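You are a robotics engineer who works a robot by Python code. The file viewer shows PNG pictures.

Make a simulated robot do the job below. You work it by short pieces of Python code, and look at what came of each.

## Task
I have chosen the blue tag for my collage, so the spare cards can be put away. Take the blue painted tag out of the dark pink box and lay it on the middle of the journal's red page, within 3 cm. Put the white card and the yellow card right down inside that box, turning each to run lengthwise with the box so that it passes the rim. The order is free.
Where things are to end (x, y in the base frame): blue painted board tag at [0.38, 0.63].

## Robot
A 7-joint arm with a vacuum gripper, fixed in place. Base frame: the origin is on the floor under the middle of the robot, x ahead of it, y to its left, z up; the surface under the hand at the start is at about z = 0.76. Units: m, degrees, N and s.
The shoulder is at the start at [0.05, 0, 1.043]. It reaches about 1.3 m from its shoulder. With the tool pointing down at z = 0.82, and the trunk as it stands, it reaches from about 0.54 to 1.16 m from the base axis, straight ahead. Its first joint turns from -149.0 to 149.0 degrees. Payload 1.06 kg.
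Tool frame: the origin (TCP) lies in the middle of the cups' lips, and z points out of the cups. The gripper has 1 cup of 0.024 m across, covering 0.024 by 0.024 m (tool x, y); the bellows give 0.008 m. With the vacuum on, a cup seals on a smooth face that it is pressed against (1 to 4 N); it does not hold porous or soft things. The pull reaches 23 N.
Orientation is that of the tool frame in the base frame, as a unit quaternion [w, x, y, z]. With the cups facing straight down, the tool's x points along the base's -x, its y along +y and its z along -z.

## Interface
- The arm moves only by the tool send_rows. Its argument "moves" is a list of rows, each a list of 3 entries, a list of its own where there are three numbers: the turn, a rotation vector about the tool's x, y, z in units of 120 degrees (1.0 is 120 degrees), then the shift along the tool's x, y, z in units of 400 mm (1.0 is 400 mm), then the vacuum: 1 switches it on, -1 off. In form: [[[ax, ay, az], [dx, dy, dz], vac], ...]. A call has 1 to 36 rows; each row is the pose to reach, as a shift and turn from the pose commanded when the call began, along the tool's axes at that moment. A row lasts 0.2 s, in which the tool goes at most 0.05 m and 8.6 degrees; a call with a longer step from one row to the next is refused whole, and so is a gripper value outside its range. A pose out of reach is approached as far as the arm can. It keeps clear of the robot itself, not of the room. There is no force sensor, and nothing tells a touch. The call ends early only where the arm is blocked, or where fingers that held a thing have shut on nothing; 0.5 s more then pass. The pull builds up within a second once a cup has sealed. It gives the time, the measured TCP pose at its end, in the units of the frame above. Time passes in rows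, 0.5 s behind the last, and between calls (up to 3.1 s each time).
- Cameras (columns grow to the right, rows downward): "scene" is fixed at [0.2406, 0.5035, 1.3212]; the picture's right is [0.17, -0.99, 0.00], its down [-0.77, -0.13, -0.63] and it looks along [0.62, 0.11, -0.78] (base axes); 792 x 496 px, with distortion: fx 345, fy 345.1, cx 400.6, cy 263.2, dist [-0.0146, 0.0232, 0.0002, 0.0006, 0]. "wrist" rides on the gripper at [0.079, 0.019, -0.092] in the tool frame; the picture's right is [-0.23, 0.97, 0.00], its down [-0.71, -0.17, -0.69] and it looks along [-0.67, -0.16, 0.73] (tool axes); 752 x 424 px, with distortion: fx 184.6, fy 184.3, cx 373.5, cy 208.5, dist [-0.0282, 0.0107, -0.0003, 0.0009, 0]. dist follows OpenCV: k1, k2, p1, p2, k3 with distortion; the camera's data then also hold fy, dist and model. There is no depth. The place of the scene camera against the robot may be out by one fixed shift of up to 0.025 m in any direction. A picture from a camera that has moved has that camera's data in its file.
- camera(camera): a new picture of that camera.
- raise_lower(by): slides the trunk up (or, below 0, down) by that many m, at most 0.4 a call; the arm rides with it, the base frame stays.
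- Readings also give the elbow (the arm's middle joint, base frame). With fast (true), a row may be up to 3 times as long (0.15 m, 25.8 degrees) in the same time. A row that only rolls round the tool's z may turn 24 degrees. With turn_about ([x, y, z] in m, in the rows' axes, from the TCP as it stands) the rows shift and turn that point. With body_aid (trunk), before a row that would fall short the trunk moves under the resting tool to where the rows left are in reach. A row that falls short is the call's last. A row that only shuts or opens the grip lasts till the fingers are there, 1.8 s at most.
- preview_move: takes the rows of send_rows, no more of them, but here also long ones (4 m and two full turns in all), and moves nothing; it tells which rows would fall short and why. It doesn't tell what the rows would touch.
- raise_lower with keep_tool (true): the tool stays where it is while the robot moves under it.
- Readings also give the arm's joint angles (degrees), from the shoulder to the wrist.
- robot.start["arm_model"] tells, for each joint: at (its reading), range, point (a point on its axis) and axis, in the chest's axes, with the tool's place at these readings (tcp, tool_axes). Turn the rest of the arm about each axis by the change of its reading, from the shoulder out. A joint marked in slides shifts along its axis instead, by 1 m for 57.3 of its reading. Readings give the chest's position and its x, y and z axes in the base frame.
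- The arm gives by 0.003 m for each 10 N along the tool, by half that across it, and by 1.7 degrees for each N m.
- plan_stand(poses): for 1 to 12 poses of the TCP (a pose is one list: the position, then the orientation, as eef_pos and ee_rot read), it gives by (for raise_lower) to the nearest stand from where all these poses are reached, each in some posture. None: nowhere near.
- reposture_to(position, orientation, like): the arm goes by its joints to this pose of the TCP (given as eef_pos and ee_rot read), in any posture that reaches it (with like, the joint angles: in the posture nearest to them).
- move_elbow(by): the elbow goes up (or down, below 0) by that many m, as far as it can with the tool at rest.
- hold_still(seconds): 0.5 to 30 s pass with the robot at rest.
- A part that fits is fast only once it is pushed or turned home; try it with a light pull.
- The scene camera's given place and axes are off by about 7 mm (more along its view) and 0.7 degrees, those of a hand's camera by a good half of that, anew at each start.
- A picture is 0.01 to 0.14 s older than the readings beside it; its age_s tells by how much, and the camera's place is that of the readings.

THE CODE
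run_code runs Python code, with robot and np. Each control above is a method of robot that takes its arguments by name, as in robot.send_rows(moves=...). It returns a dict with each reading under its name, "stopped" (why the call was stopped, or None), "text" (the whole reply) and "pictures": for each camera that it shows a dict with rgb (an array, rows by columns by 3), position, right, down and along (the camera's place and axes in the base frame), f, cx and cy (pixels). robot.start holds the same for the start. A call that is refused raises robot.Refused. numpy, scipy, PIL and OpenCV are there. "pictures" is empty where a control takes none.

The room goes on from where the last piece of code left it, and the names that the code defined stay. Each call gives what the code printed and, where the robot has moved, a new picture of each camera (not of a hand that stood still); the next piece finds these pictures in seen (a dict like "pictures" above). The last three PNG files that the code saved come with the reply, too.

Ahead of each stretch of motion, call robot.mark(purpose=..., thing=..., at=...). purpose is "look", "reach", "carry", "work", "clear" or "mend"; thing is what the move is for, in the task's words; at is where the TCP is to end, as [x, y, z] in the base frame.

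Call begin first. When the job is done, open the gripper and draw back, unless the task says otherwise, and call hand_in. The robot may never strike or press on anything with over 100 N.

Request:
begin()

```text
The code runs in /workdir/runs/start0.
t: 0.0
eef_pos: [0.5744, 0.4465, 1.1244]
ee_rot: [0.0, 0.0, 1.0, 0.0]
joint angles: [-40.5, 111.6, 7.5, 7.5, 0.0, -111.6, 40.4]
elbow: [0.5023, 0.3852, 1.2812]
trunk travel left (down, up): [-0.538, 0.172]
chest position: [0.0, -0.0001, 1.0438]
chest axes: [[1.0, 0.0004, 0.0], [-0.0004, 1.0, -0.0001], [0.0, 0.0001, 1.0]]
at 0 s; pictures: scene, wrist
```

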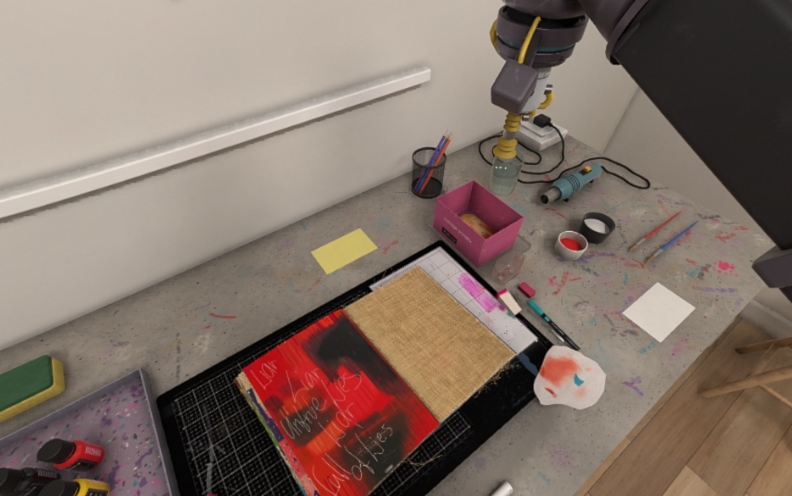

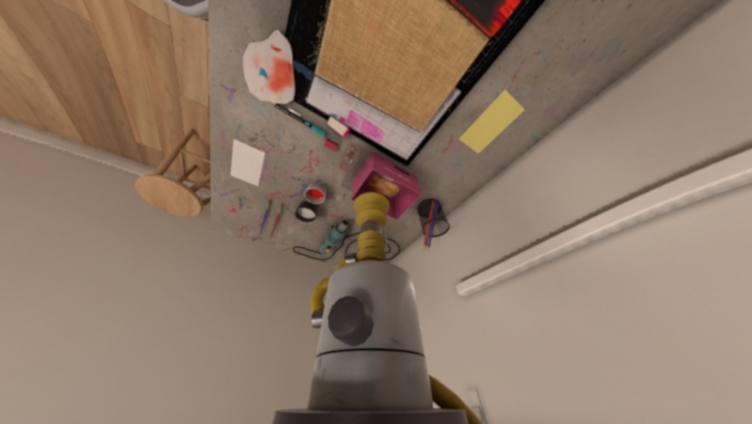

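```python
import cv2, numpy as np
from PIL import Image
s=robot.start
print({k:(v if k not in('pictures',) else None) for k,v in s.items()})
for c,p in s['pictures'].items():
    print(c,{k:v for k,v in p.items() if k!='rgb'})
def crop(p,x0,y0,x1,y1,k,name):
    im=p['rgb'][y0:y1,x0:x1]
    im=cv2.resize(im,None,fx=k,fy=k,interpolation=cv2.INTER_CUBIC)
    Image.fromarray(im).save(name)
P0=s['pictures']
crop(P0['scene'],410,150,570,300,6,'a.png')
crop(P0['wrist'],320,120,460,250,7,'b.png')
crop(P0['scene'],0,0,792,496,2,'c.png')
```

```text
{'stopped': None, 'text': 't: 0.0\neef_pos: [0.5744, 0.4465, 1.1244]\nee_rot: [0.0, 0.0, 1.0, 0.0]\njoint angles: [-40.5, 111.6, 7.5, 7.5, 0.0, -111.6, 40.4]\nelbow: [0.5023, 0.3852, 1.2812]\ntrunk travel left (down, up): [-0.538, 0.172]\nchest position: [0.0, -0.0001, 1.0438]\nchest axes: [[1.0, 0.0004, 0.0], [-0.0004, 1.0, -0.0001], [0.0, 0.0001, 1.0]]', 't': 0.0, 'eef_pos': [0.5744, 0.4465, 1.1244], 'ee_rot': [0.0, 0.0, 1.0, 0.0], 'joint angles': [-40.5, 111.6, 7.5, 7.5, 0.0, -111.6, 40.4], 'elbow': [0.5023, 0.3852, 1.2812], 'trunk travel left (down, up)': [-0.538, 0.172], 'chest position': [0.0, -0.0001, 1.0438], 'chest axes': [[1.0, 0.0004, 0.0], [-0.0004, 1.0, -0.0001], [0.0, 0.0001, 1.0]], 'pictures': None, 'arm_model': {'at': [-40.46, 111.63, 7.49, 7.49, 0.0, -111.64, 40.44], 'range': [[-147.0, 147.0], [38.0, 138.0], [0.0, 18.0], [0.0, 18.0], [-164.0, 164.0], [-115.0, 115.0], [-172.0, 172.0]], 'point': [[0.05, -0.0001, -0.1299], [0.05, -0.0001, 0.0001], [0.397, 0.2959, 0.181], [0.5036, 0.3868, 0.2366], [0.5036, 0.3868, 0.2366], [0.5743, 0.4471, 0.2735], [0.5743, 0.4471, 0.2085]], 'axis': [[0.0, 0.0001, -1.0], [0.649, -0.7608, -0.0001], [0.7072, 0.6032, 0.3688], [0.7072, 0.6032, 0.3688], [0.7072, 0.6032, 0.3688], [0.649, -0.7608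, -0.0001], [0.0, 0.0001, -1.0]], 'slides': [False, False, True, True, False, False, False], 'tcp': [0.5743, 0.4471, 0.0805], 'tool_axes': [[-1.0, -0.0004, 0.0], [-0.0004, 1.0, 0.0001], [0.0, 0.0001, -1.0]]}}
scene {'position': array([0.2406, 0.5035, 1.3212]), 'right': array([ 0.1715, -0.9852,  0.    ]), 'down': array([-0.7662, -0.1334, -0.6285]), 'along': array([ 0.6192,  0.1078, -0.7778]), 'f': 345.0, 'cx': 400.6, 'cy': 263.2, 'fy': 345.1, 'dist': array([-0.0146,  0.0232,  0.0002,  0.0006,  0.    ]), 'model': 'radial', 'age_s': 0.096}
wrist {'position': array([0.4949, 0.4679, 1.2163]), 'right': array([ 2.334e-01,  9.723e-01, -5.000e-04]), 'down': array([ 0.7074, -0.1695,  0.6862]), 'along': array([ 0.6672, -0.1604, -0.7274]), 'f': 184.6, 'cx': 373.5, 'cy': 208.5, 'fy': 184.3, 'dist': array([-0.0282,  0.0107, -0.0003,  0.0009,  0.    ]), 'model': 'radial', 'age_s': 0.045}
at 0 s; pictures: a.png, b.png, c.png
```

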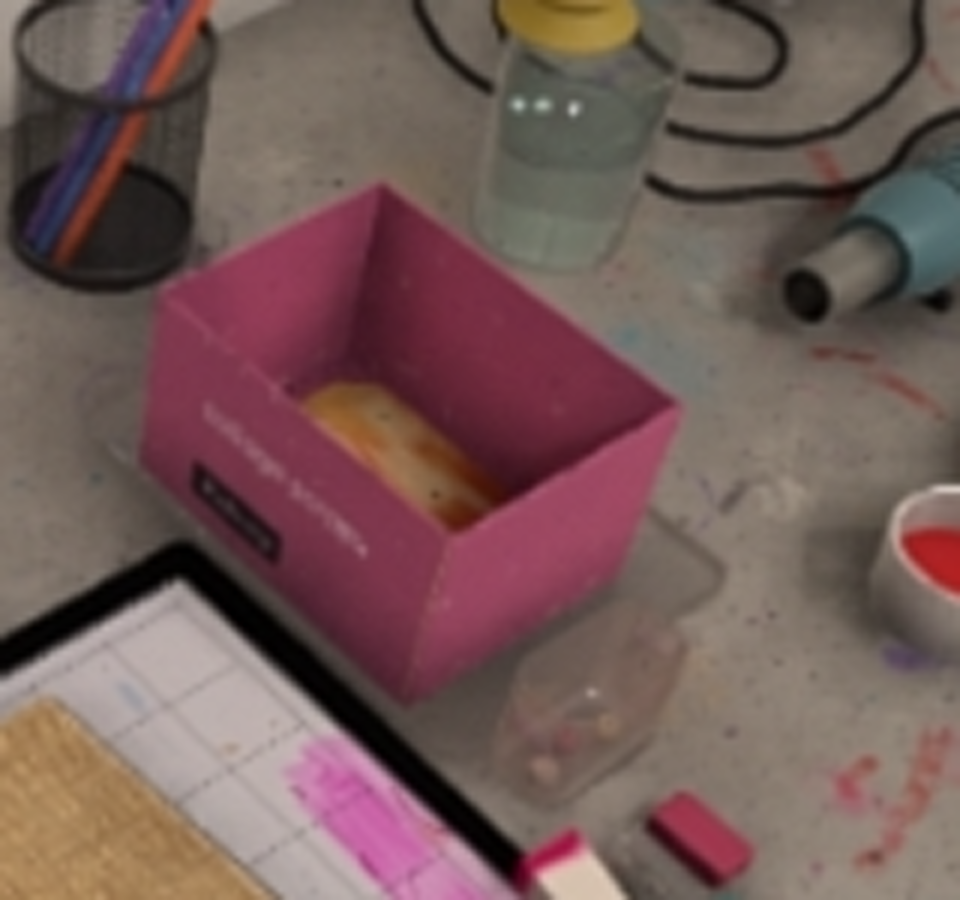

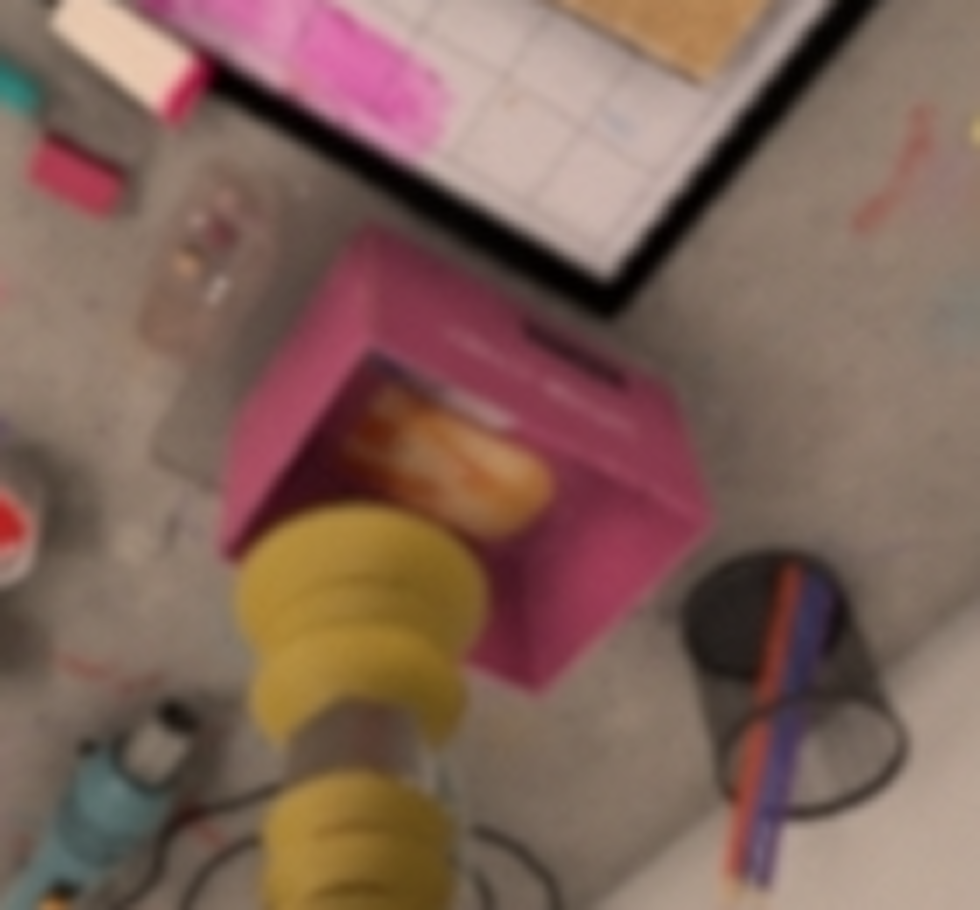

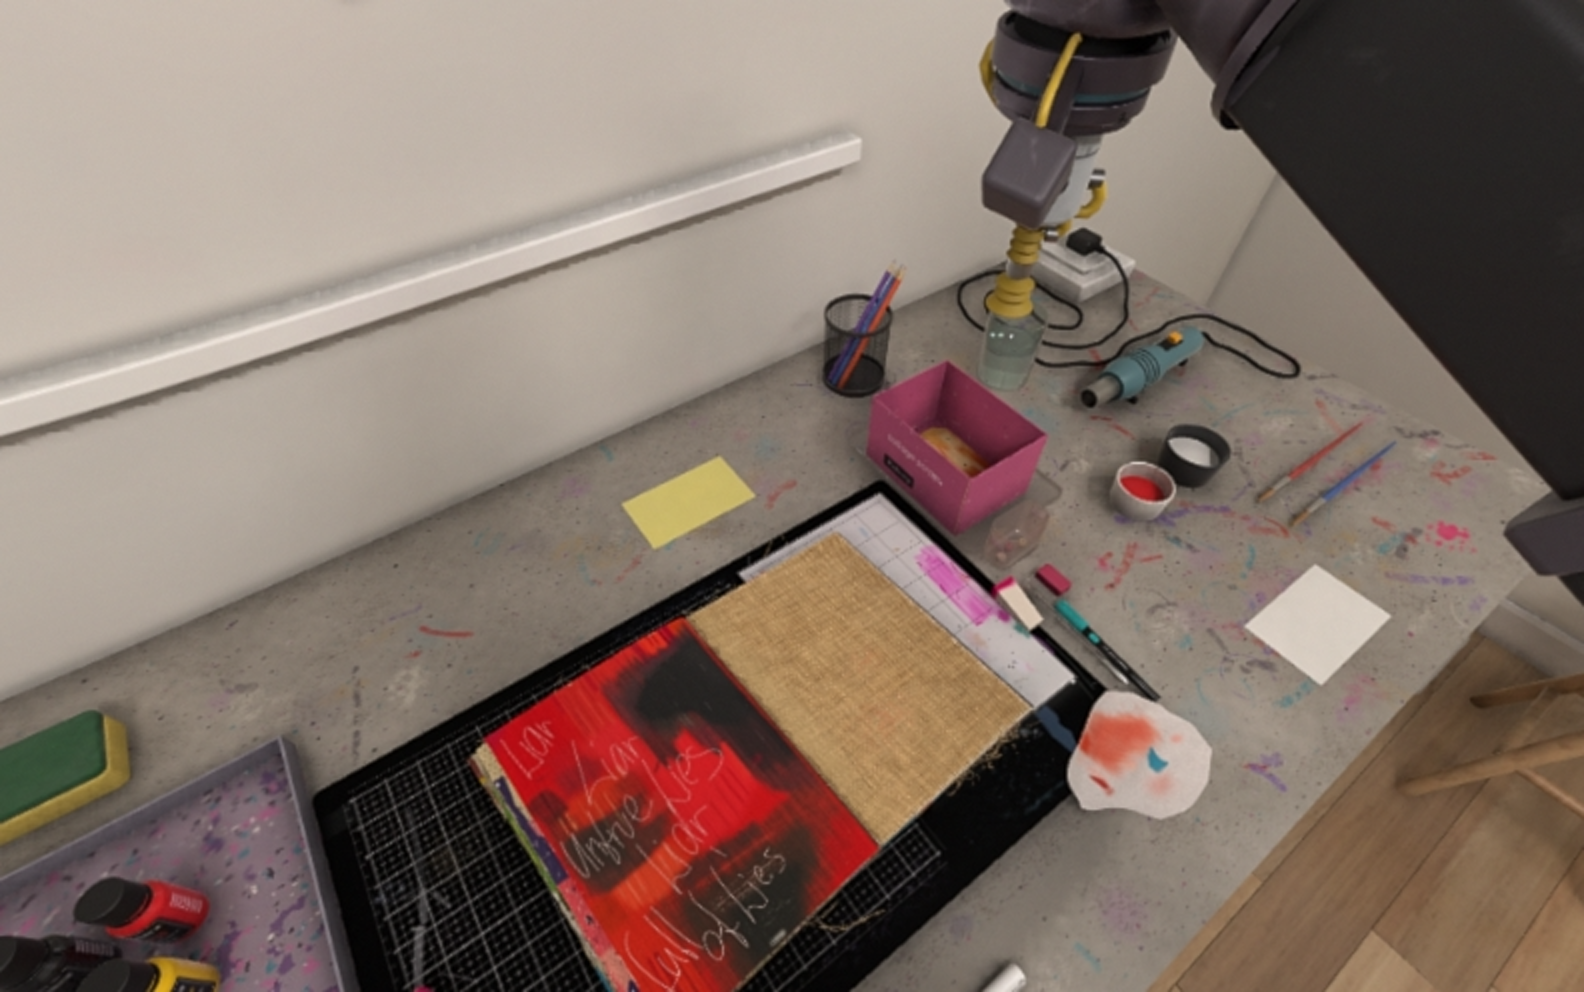

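```python
from scipy.spatial.transform import Rotation as R
def K(p): return np.array([[p['f'],0,p['cx']],[0,p['fy'],p['cy']],[0,0,1.]])
def RC(p): return np.stack([p['right'],p['down'],p['along']],1)
def ray(p,uv):
    n=cv2.undistortPointsIter(np.array(uv,float).reshape(1,1,2),K(p),np.array(p['dist']),None,None,(3,50,1e-9)).ravel()
    d=RC(p)@np.array([n[0],n[1],1]); return np.array(p['position']),d/np.linalg.norm(d)
def onz(p,uv,z):
    o,d=ray(p,uv); return o+d*(z-o[2])/d[2]
def proj(p,X):
    X=np.atleast_2d(X).astype(float); c=(X-p['position'])@RC(p)
    return cv2.projectPoints(c,np.zeros(3),np.zeros(3),K(p),np.array(p['dist']))[0].reshape(-1,2)
def tri(obs):
    A=np.zeros((3,3));b=np.zeros(3);rs=[]
    for p,uv in obs:
        o,d=ray(p,uv);M=np.eye(3)-np.outer(d,d);A+=M;b+=M@o;rs.append((o,M))
    X=np.linalg.solve(A,b);return X,[round(float(np.linalg.norm(M@(X-o))),4) for o,M in rs]
def cu(x0,y0,k): return lambda X,Y:(x0+(X+.5)/k-.5,y0+(Y+.5)/k-.5)
np.set_printoptions(precision=4,suppress=True)
a=cu(410,150,6);b=cu(320,120,7)
S0,W0=P0['scene'],P0['wrist']
for n,u,v in [('A',a(160,295),b(712,525)),('B',a(381,183),b(540,692)),('C',a(682,405),b(222,553)),('D',a(452,537),b(372,347)),('Db',a(410,706),b(370,225)),('Ab',a(140,460),b(668,380))]:
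    print(n,tri([(S0,u),(W0,v)]))
crop(S0,300,215,390,285,10,'a.png')
crop(S0,610,270,710,350,10,'b.png')
im=np.hstack([W0['rgb'][80:170,450:540],W0['rgb'][120:210,210:290]])
Image.fromarray(cv2.resize(im,None,fx=8,fy=8,interpolation=cv2.INTER_CUBIC)).save('c.png')
```

```text
A (array([0.8592, 0.5261, 0.7965]), [0.0021, 0.0021])
B (array([0.9391, 0.4435, 0.7997]), [0.0042, 0.0042])
C (array([0.7938, 0.3394, 0.8334]), [0.0056, 0.0056])
D (array([0.7273, 0.4146, 0.8217]), [0.0046, 0.0046])
Db (array([0.7234, 0.414 , 0.7368]), [0.0042, 0.0042])
Ab (array([0.8177, 0.5225, 0.7474]), [0.0052, 0.0052])
at 0 s; pictures: a.png, b.png, c.png
```

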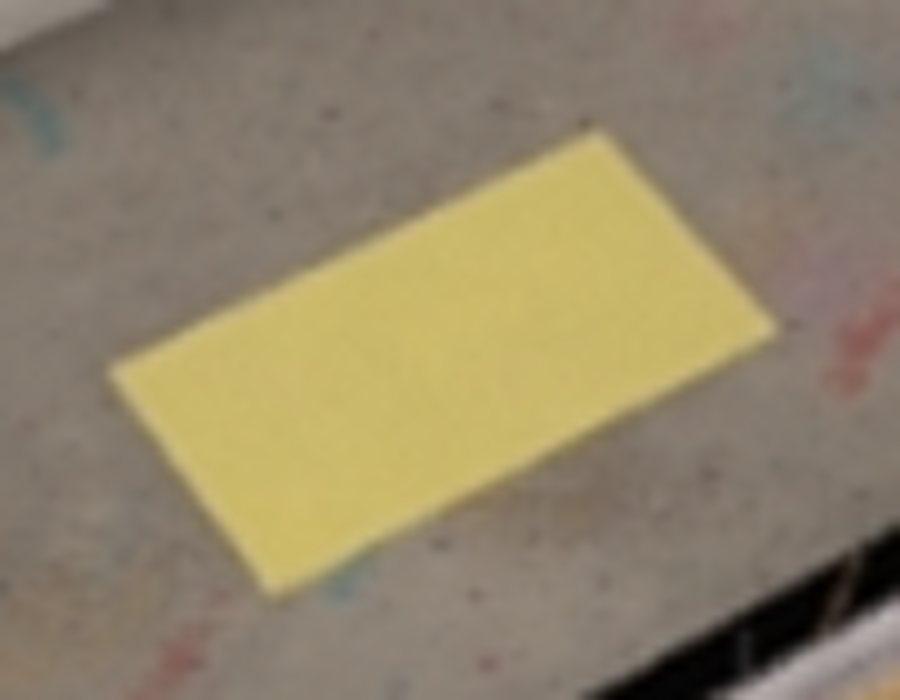

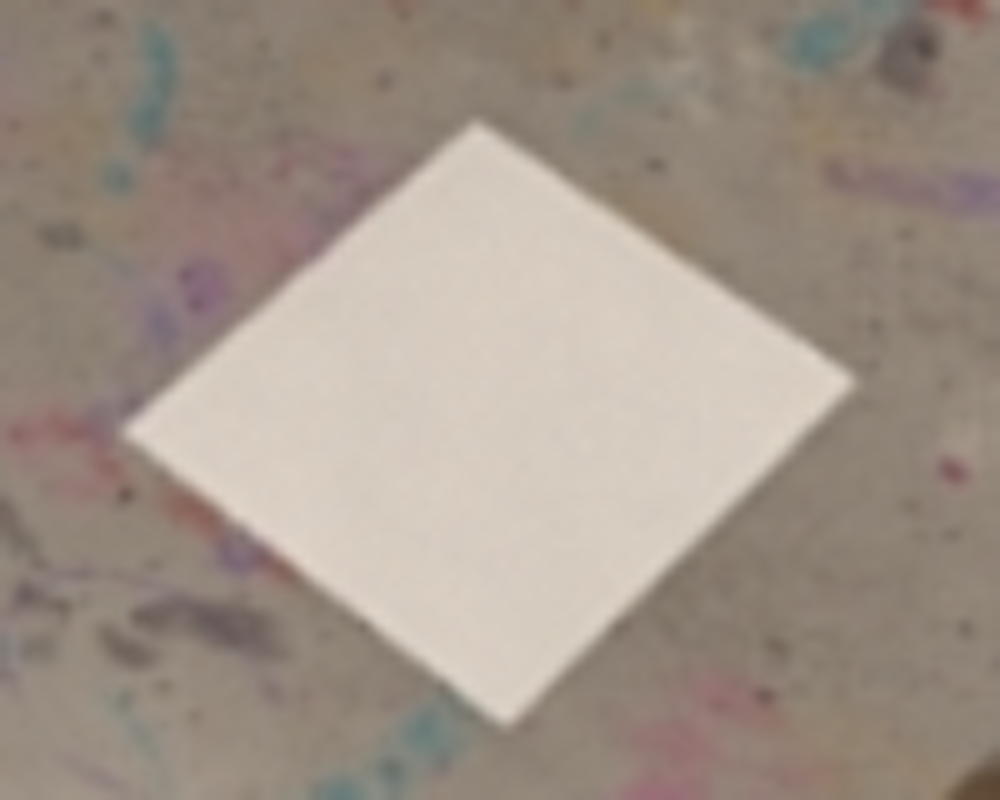

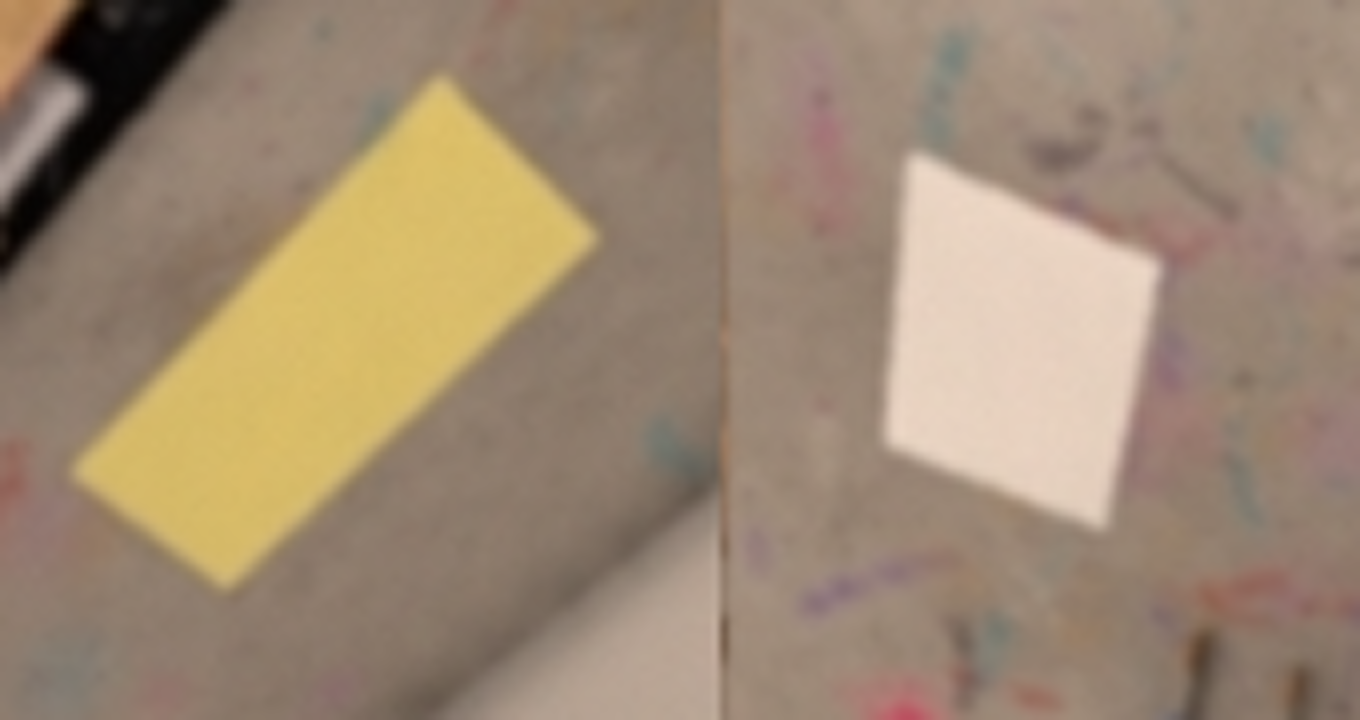

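```python
from scipy.ndimage import map_coordinates, gaussian_filter
def edge_pts(p,u0,u1,w=3,t0=.15,t1=.85,n=None,vec=None):
    im=p['rgb'].astype(float)
    u0=np.array(u0,float);u1=np.array(u1,float);d=u1-u0;L=np.linalg.norm(d);nn=np.array([-d[1],d[0]])/L
    pts=[]
    ss=np.arange(-w,w+.01,.1)
    for t in np.linspace(t0,t1,n or max(6,int(L*(t1-t0)))):
        c=u0+t*d;q=c+ss[:,None]*nn
        v=np.stack([map_coordinates(im[...,k],[q[:,1],q[:,0]],order=1) for k in range(3)],1)
        e=(v[-5:].mean(0)-v[:5].mean(0)) if vec is None else np.array(vec,float)
        g=np.gradient(gaussian_filter(v@e,5));g=np.clip(g-0.4*g.max(),0,None)
        if g.sum()>0: pts.append(c+nn*(g*ss).sum()/g.sum())
    return np.array(pts)
def und(p,pts): return cv2.undistortPointsIter(np.array(pts,float).reshape(-1,1,2),K(p),np.array(p['dist']),None,None,(3,50,1e-9)).reshape(-1,2)
def dis(p,n): return cv2.projectPoints(np.array([[n[0],n[1],1.]]),np.zeros(3),np.zeros(3),K(p),np.array(p['dist']))[0].ravel()
def fitl(q):
    vx,vy,x,y=cv2.fitLine((q*300).astype(np.float32),cv2.DIST_HUBER,0.3,.001,.001).ravel()
    return np.array([-vy,vx,(vy*x-vx*y)/300])
def quad(p,cs,w=3):
    cs=[np.array(c,float) for c in cs]
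    for it in range(2):
        ls=[fitl(und(p,edge_pts(p,cs[i],cs[(i+1)%4],w))) for i in range(4)]
        cs=[]
        for i in range(4):
            h=np.cross(ls[i-1],ls[i]);cs.append(dis(p,h[:2]/h[2]))
    return np.array(cs)
a=cu(300,215,10);b=cu(610,270,10);c=cu(450,80,8);d=cu(210-90,120,8)
Ys=quad(S0,[a(107,372),a(600,127),a(779,329),a(272,601)]);Yw=quad(W0,[c(600,238),c(226,596),c(68,472),c(441,70)])
Ws=quad(S0,[b(121,432),b(477,118),b(859,382),b(506,730)]);Ww=quad(W0,[d(1163,262),d(1106,531),d(884,443),d(911,149)])
for nm,A_,B_ in(('Y',Ys,Yw),('W',Ws,Ww)):
    print(nm)
    for u,v in zip(A_,B_): print(tri([(S0,u),(W0,v)]),onz(S0,u,.76),onz(W0,v,.76))
    for p,C_ in((S0,A_),(W0,B_)):
        X=np.array([onz(p,u,.76) for u in C_]);e=np.roll(X,-1,0)-X
        print(X.mean(0),np.linalg.norm(e,axis=1),np.degrees(np.arctan2(e[:,1],e[:,0])))
a=cu(410,150,6);b=cu(320,120,7)
Bs=[a(160,295),a(381,183),a(682,405),a(452,537)];Bw=[b(712,525),b(540,692),b(222,553),b(372,347)]
print('bottom',onz(S0,a(410,706),.76),onz(W0,b(370,225),.76),onz(S0,a(140,460),.76),onz(W0,b(668,380),.76))
for z in(.82,.83,.84,.85):
    for p,C_ in((S0,Bs),(W0,Bw)):
        X=np.array([onz(p,u,z) for u in C_]);e=np.roll(X,-1,0)-X
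        print(z,X[3],X.mean(0),np.linalg.norm(e,axis=1),np.degrees(np.arctan2(e[:,1],e[:,0])))
print(proj(S0,s['eef_pos']), proj(S0,[.38,.63,.78]))
```

```text
Y
(array([0.699 , 0.7867, 0.7424]), [0.0008, 0.0008]) [0.6858 0.779  0.76  ] [0.691 0.774 0.76 ]
(array([0.7998, 0.6999, 0.7322]), [0.0012, 0.0012]) [0.7744 0.6917 0.76  ] [0.7815 0.6854 0.76  ]
(array([0.7413, 0.6417, 0.7352]), [0.0022, 0.0022]) [0.7216 0.6379 0.76  ] [0.7276 0.6306 0.76  ]
(array([0.6431, 0.7295, 0.7448]), [0.0014, 0.0014]) [0.6334 0.7248 0.76  ] [0.6376 0.7196 0.76  ]
[0.7038 0.7083 0.76  ] [0.1243 0.0755 0.1239 0.0753] [ -44.5304 -134.4474  135.3928   45.9185]
[0.7094 0.7024 0.76  ] [0.1267 0.0769 0.1265 0.0762] [ -44.3986 -134.5485  135.3051   45.5929]
W
(array([0.64  , 0.1491, 0.7683]), [0.0078, 0.0078]) [0.6408 0.1528 0.76  ] [0.646  0.1336 0.76  ]
(array([0.7224, 0.0695, 0.777 ]), [0.0086, 0.0086]) [0.7293 0.0665 0.76  ] [0.7372 0.0424 0.76  ]
(array([0.671 , 0.0182, 0.7774]), [0.0088, 0.0088]) [0.6769 0.014  0.76  ] [ 0.6835 -0.0122  0.76  ]
(array([0.587 , 0.0991, 0.7723]), [0.0081, 0.0081]) [0.5894 0.0998 0.76  ] [0.5927 0.0783 0.76  ]
[0.6591 0.0833 0.76  ] [0.1236 0.0742 0.1225 0.0738] [ -44.2789 -134.9555  135.5282   45.9121]
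[0.6648 0.0605 0.76  ] [0.1289 0.0766 0.1281 0.0768] [ -44.9919 -134.5283  135.1095   46.0252]
bottom [0.7042 0.4216 0.76  ] [0.7122 0.4126 0.76  ] [0.8072 0.527  0.76  ] [0.8073 0.5161 0.76  ]
0.82 [0.7287 0.419  0.82  ] [0.8201 0.4342 0.82  ] [0.1113 0.1524 0.1099 0.1499] [ -43.9195 -134.4585  134.7861   46.0836]
0.82 [0.7284 0.4097 0.82  ] [0.8223 0.4251 0.82  ] [0.1125 0.1571 0.1125 0.156 ] [ -45.4707 -134.4956  133.9784   45.5177]
0.83 [0.719  0.4207 0.83  ] [0.8086 0.4355 0.83  ] [0.1091 0.1493 0.1077 0.1469] [ -43.9195 -134.4585  134.7861   46.0836]
0.83 [0.7225 0.4112 0.83  ] [0.814  0.4261 0.83  ] [0.1097 0.1531 0.1097 0.152 ] [ -45.4707 -134.4956  133.9784   45.5177]
0.84 [0.7093 0.4224 0.84  ] [0.797  0.4369 0.84  ] [0.1069 0.1463 0.1055 0.1439] [ -43.9195 -134.4585  134.7861   46.0836]
0.84 [0.7166 0.4126 0.84  ] [0.8058 0.4272 0.84  ] [0.1068 0.1491 0.1068 0.1481] [ -45.4707 -134.4956  133.9784   45.5177]
0.85 [0.6995 0.424  0.85  ] [0.7854 0.4383 0.85  ] [0.1047 0.1433 0.1033 0.1409] [ -43.9195 -134.4585  134.7861   46.0836]
0.85 [0.7107 0.4141 0.85  ] [0.7975 0.4283 0.85  ] [0.104  0.1452 0.104  0.1442] [ -45.4707 -134.4956  133.9784   45.5177]
[[511.0798 141.9755]] [[334.0751 406.3193]]
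at 0 s; pictures: none, as the robot has not moved
```

```python
def pose(r):
    q=r['ee_rot'];return np.array(r['eef_pos']),R.from_quat([q[1],q[2],q[3],q[0]])
p0,R0=pose(s)
def show(p,x0,y0,x1,y1,k,name,polys=(),pts=(),gam=1):
    im=cv2.resize(p['rgb'][y0:y1,x0:x1],None,fx=k,fy=k,interpolation=cv2.INTER_CUBIC)
    im=np.ascontiguousarray((255*(im/255.)**gam).astype(np.uint8))
    f=lambda X:((proj(p,X)-[x0,y0]+.5)*k-.5)
    for P in polys: cv2.polylines(im,[np.round(f(np.array(P))).astype(np.int32)],True,(0,255,0),1,cv2.LINE_AA)
    for X in pts: cv2.circle(im,tuple(int(v) for v in np.round(f(X)[0])),3,(0,255,255),-1)
    Image.fromarray(im).save(name)
def circ(c,r): return [np.array(c)+[r*np.cos(t),r*np.sin(t),0] for t in np.linspace(0,2*np.pi,40)]
Wp=W0['position']
sq=[Wp+W0['right']*.021*i+W0['down']*.021*j for i,j in((1,1),(1,-1),(-1,-1),(-1,1))]
show(S0,460,0,620,180,6,'a.png',[circ(p0,.012),circ(p0+[0,0,.06],.02),circ(p0+[0,0,.09],.025),sq],[Wp],gam=.7)
show(S0,460,0,620,180,6,'b.png',gam=.7)
show(W0,260,170,500,424,4,'c.png',[circ(p0,.012),circ(p0+[0,0,.06],.02),circ(p0+[0,0,.09],.02)],gam=.7)
```

```text
at 0 s; pictures: a.png, b.png, c.png
```

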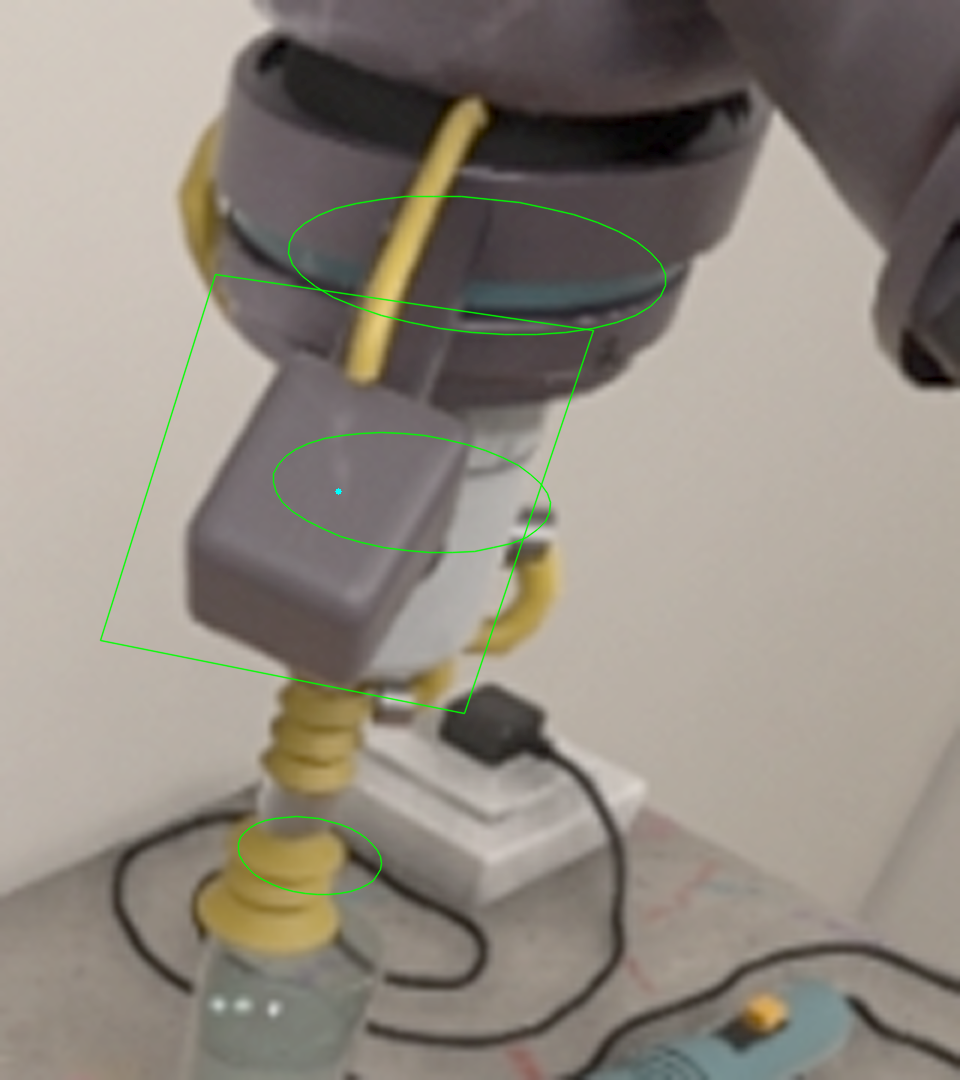

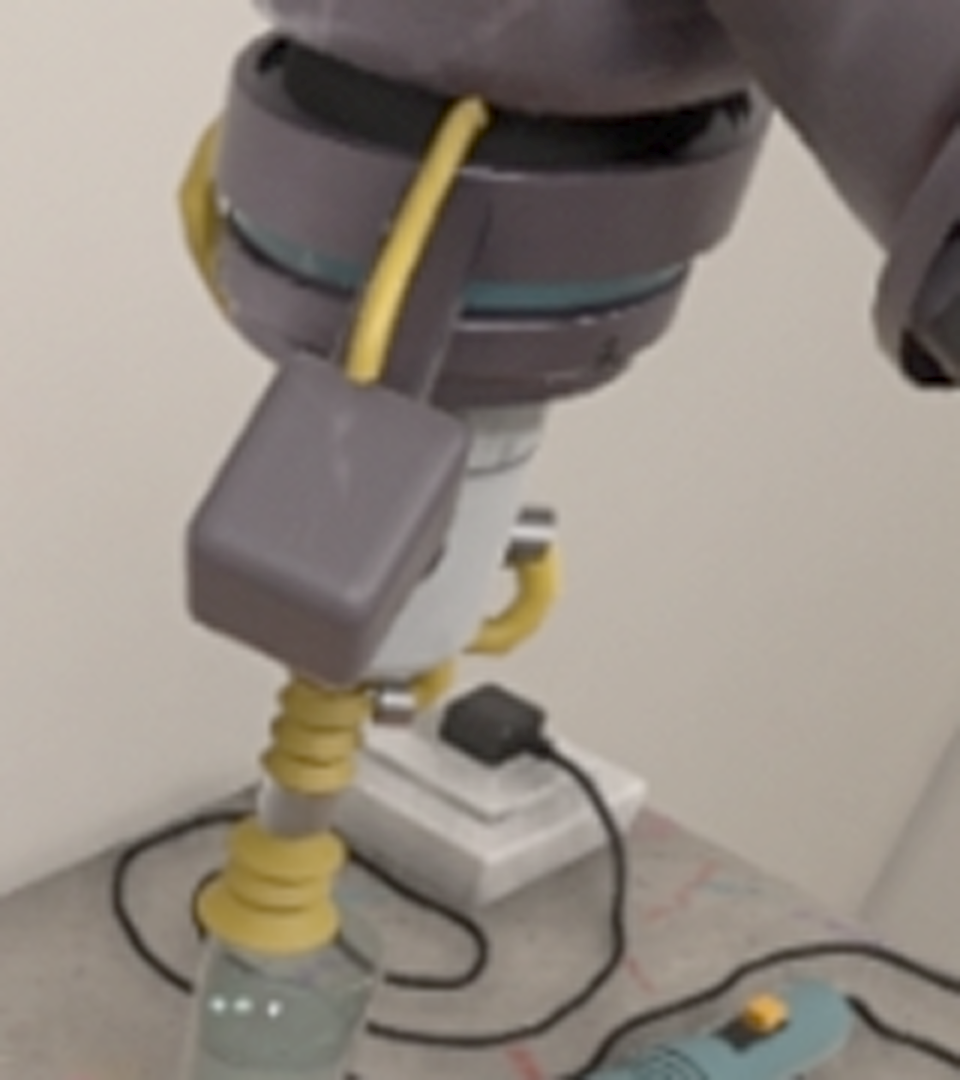

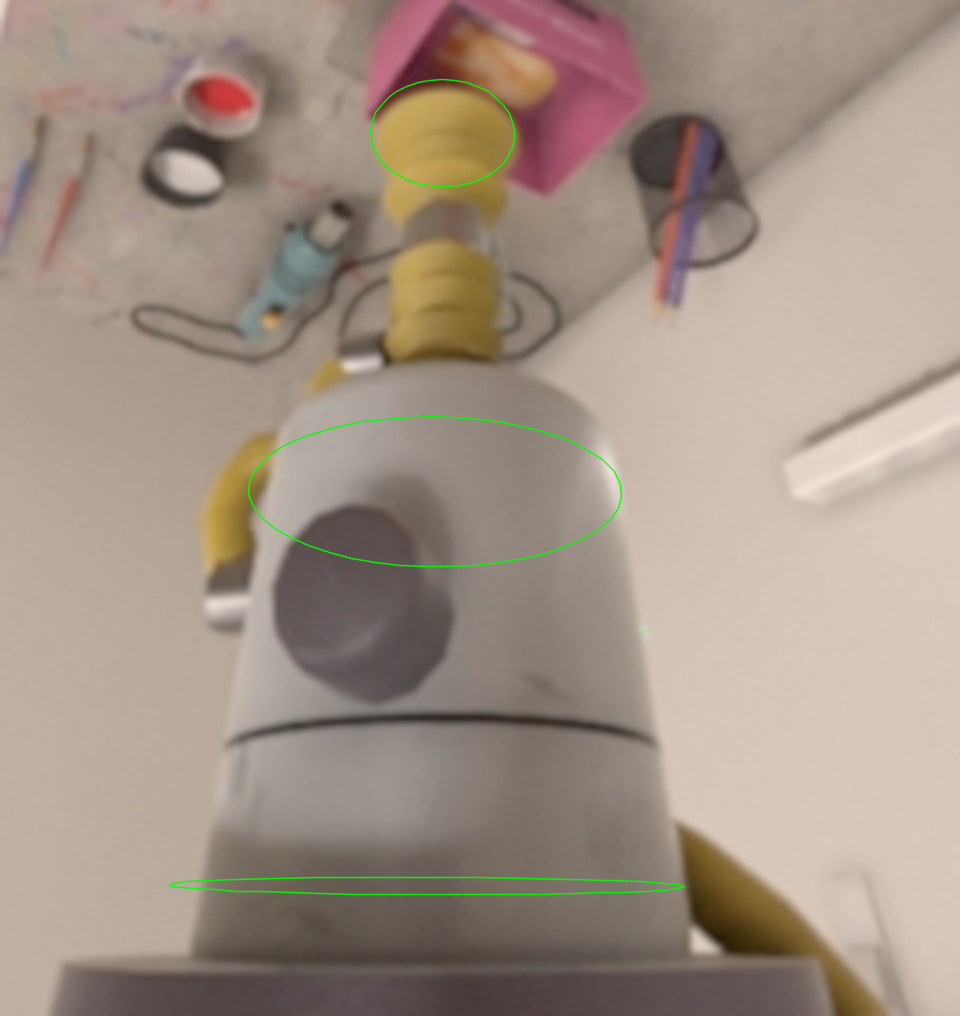

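```python
Rdown=R.from_quat([0,1,0,0])
def Ry(y): return R.from_euler('z',y,degrees=True)*Rdown
cur={'p':p0.copy(),'yaw':0.0}
log=[dict(r=s,pics=P0)]
def rows_for(ps,ys,vac):
    Rc=Ry(cur['yaw']);rows=[]
    vs=vac if isinstance(vac,list) else [vac]*len(ps)
    for p,y,v in zip(ps,ys,vs):
        rv=np.array([0,0,-(y-cur['yaw'])/120.])
        rows.append([rv.tolist(),(Rc.inv().apply(np.array(p)-cur['p'])/.4).tolist(),v])
    return rows
def send(ps,ys,vac):
    r=robot.send_rows(moves=rows_for(ps,ys,vac))
    cur['p']=np.array(ps[-1],float);cur['yaw']=float(ys[-1])
    print(r['text'],'\nstopped:',r['stopped'],'cmd',cur)
    pics={c:robot.camera(camera=c)['pictures'][c] for c in('scene','wrist')}
    log.append(dict(r=r,pics=pics));return r
def bez(ctrl,n=400):
    from math import comb
    ctrl=np.array(ctrl,float);m=len(ctrl)-1;t=np.linspace(0,1,n)[:,None]
    return sum(comb(m,i)*t**i*(1-t)**(m-i)*ctrl[i] for i in range(m+1))
def timed(P,Y,step=.04,turn=7.5,ramp=2.5):
    step=np.broadcast_to(step,(len(P),))[1:]
    c=np.r_[0,np.cumsum(np.maximum(np.linalg.norm(np.diff(P,axis=0),axis=1)/step,np.abs(np.diff(Y))/turn)+1e-9)]
    n=int(np.ceil(c[-1]+ramp));k=np.arange(n)+.5
    v=np.minimum(1,np.minimum(k,n-k)/ramp);u=np.cumsum(v)/v.sum()*c[-1]
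    return np.stack([np.interp(u,c,P[:,i]) for i in range(3)],1),np.interp(u,c,Y)
def sm(t): t=np.clip(t,0,1);return t*t*(3-2*t)
tg=np.array([.785,.445,.93])
P=bez([cur['p'],[.76,.445,1.06],tg]);Y=np.linspace(0,58.5,len(P))
ps,ys=timed(P,Y);print(len(ps))
print(robot.preview_move(moves=rows_for(ps,ys,-1))['text'])
def q(y): x=Ry(y).as_quat();return [x[3],x[0],x[1],x[2]]
print(robot.plan_stand(poses=[[.785,.445,.76]+q(58.5),[.38,.63,.77]+q(58.5),[.71,.70,.755]+q(-31.5),[.665,.06,.755]+q(-31.5),[.665,.06,.9]+q(-31.5),[.38,.63,.9]+q(58.5)])['text'])
```

```text
11
every row is in reach
by: 0.0
at 0 s; pictures: scene, wrist
```

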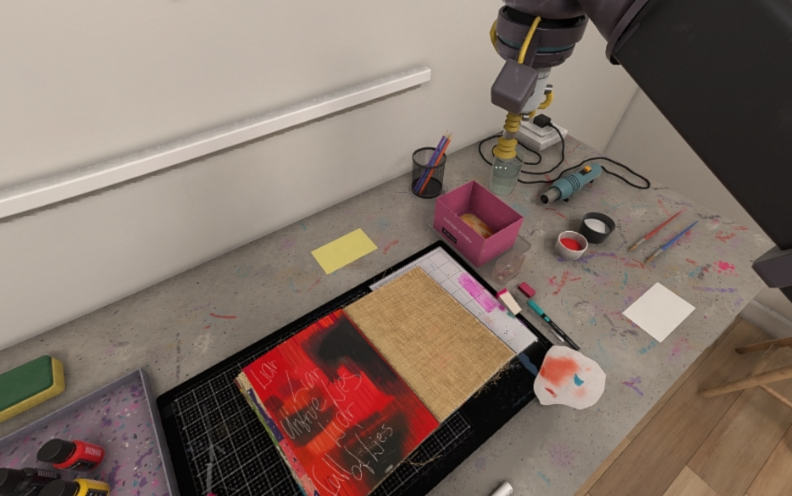

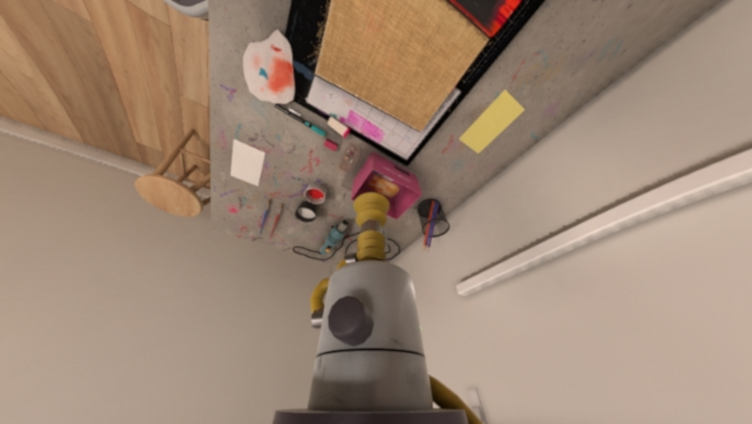

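```python
robot.mark(purpose='reach',thing='blue painted tag',at=[.785,.445,.765])
r=send(ps,ys,-1)
S1,W1=log[-1]['pics']['scene'],log[-1]['pics']['wrist']
show(W1,280,0,480,200,5,'a.png',gam=.8)
show(S1,390,100,570,290,5,'b.png',gam=.8)
```

```text
t: 2.8
eef_pos: [0.7836, 0.4467, 0.9304]
ee_rot: [-0.001, -0.491, 0.871, 0.0]
joint angles: [-31.3, 95.3, 11.0, 11.0, 0.0, -95.3, -27.5]
elbow: [0.6959, 0.3968, 1.114]
joints allow a turn about the tool's z of: [200.0, -140.0]
trunk travel left (down, up): [-0.538, 0.172]
chest position: [0.0, -0.0, 1.0438]
chest axes: [[1.0, 0.0, 0.0], [0.0, 1.0, -0.0001], [0.0, 0.0001, 1.0]] 
stopped: None cmd {'p': array([0.785, 0.445, 0.93 ]), 'yaw': 58.5}
at 3 s; pictures: scene, wrist, a.png, b.png
```

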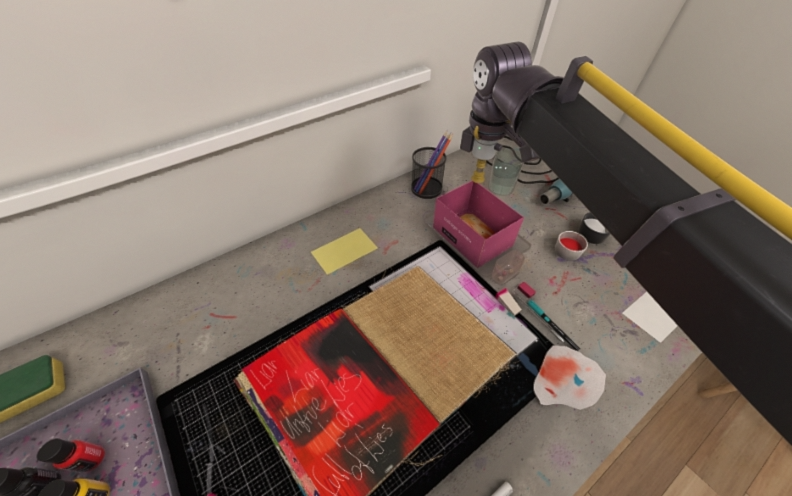

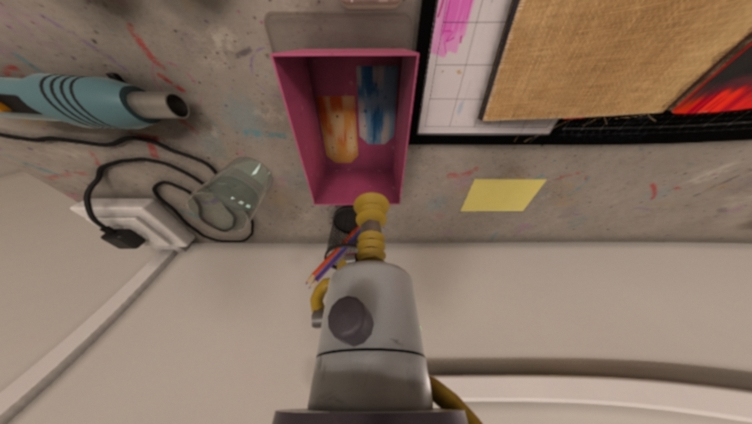

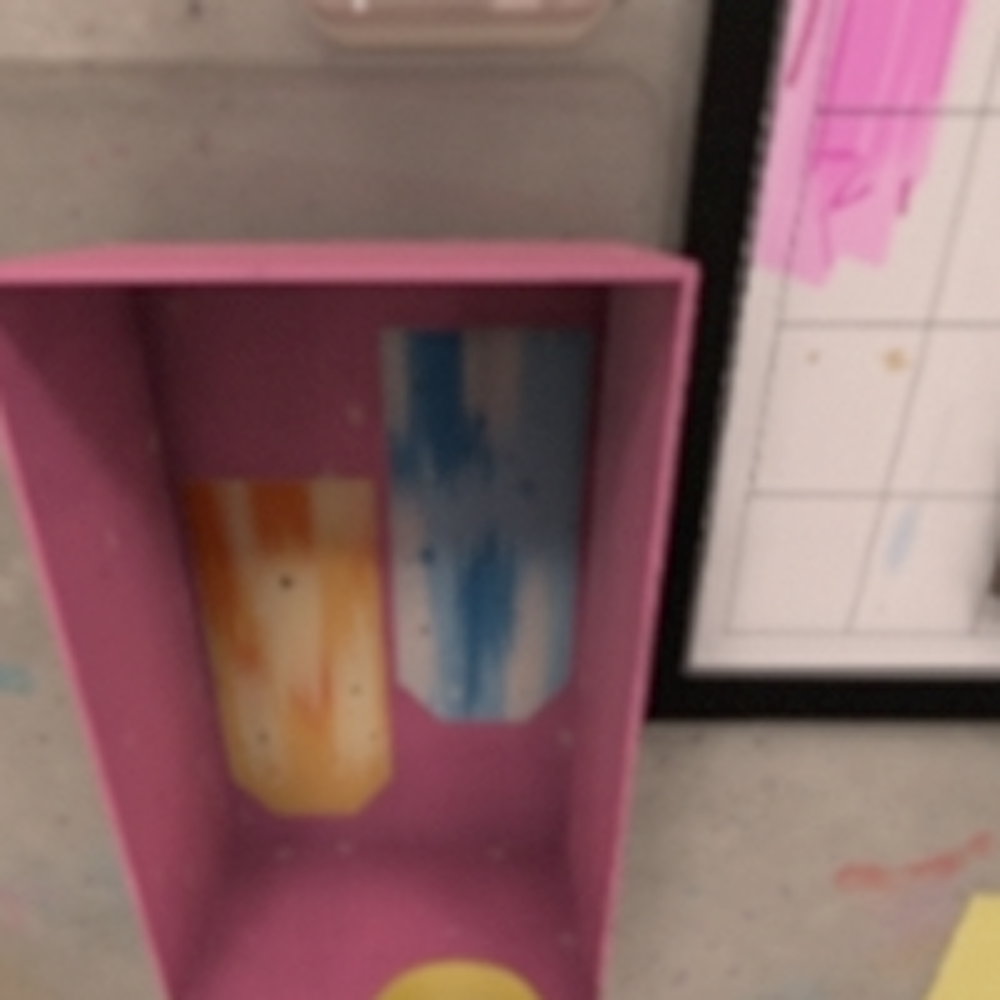

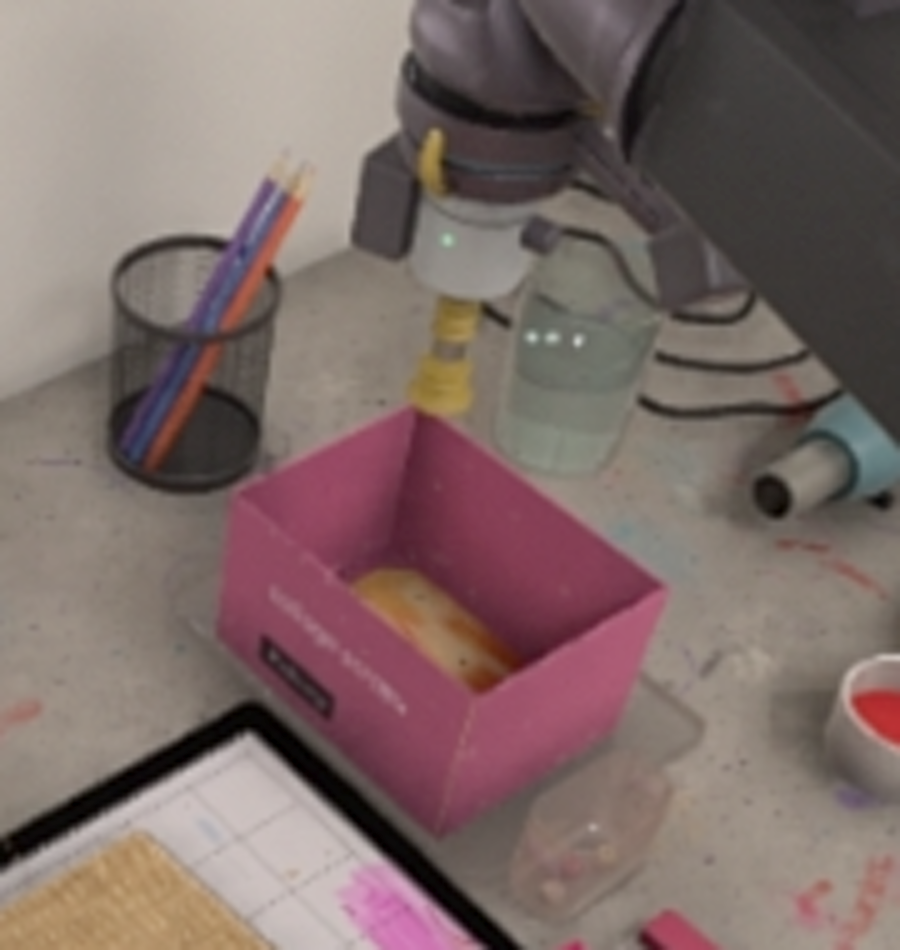

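```python
U=np.array([1,1,0])/2**.5;V=np.array([-1,1,0])/2**.5;Z=np.array([0,0,1.])
def uvz(X): X=np.array(X);return np.stack([X@U,X@V,X@Z],-1)
def xyz(u,v,z): return u*U+v*V+z*Z
def ortho(p,z,u0,u1,v0,v1,res):
    us=np.arange(u1,u0,-res);vs=np.arange(v1,v0,-res)
    uu,vv=np.meshgrid(us,vs,indexing='ij')
    X=uu[...,None]*U+vv[...,None]*V+z*Z
    c=(X.reshape(-1,3)-p['position'])@RC(p)
    px=fproj(p,X.reshape(-1,3));px[c[:,2]<.02]=-100
    px=px.reshape(len(us),len(vs),2).astype(np.float32)
    return cv2.remap(p['rgb'],px[...,0],px[...,1],cv2.INTER_CUBIC),X
def fproj(p,X):
    c=(np.atleast_2d(X)-p['position'])@RC(p);x=c[:,0]/c[:,2];y=c[:,1]/c[:,2];r2=x*x+y*y
    k1,k2,p1,p2,_=p['dist'];f=1+k1*r2+k2*r2*r2
    return np.stack([p['f']*(x*f+2*p1*x*y+p2*(r2+2*x*x))+p['cx'],p['fy']*(y*f+p1*(r2+2*y*y)+2*p2*x*y)+p['cy']],1)
for n,p in(('a',S0),('b',W0),('c',W1)):
    Image.fromarray(ortho(p,.76,.4,1.16,-.7,.45,.001)[0]).save(n+'.png')
print({k:v for k,v in W1.items() if k!='rgb'})
```

```text
{'position': array([0.7265, 0.3893, 1.0223]), 'right': array([-0.7089,  0.7053,  0.0008]), 'down': array([0.5155, 0.5173, 0.6831]), 'along': array([ 0.4813,  0.4847, -0.7303]), 'f': 184.6, 'cx': 373.5, 'cy': 208.5, 'fy': 184.3, 'dist': array([-0.0282,  0.0107, -0.0003,  0.0009,  0.    ]), 'model': 'radial', 'age_s': 0.041}
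at 3 s; pictures: a.png, b.png, c.png
```

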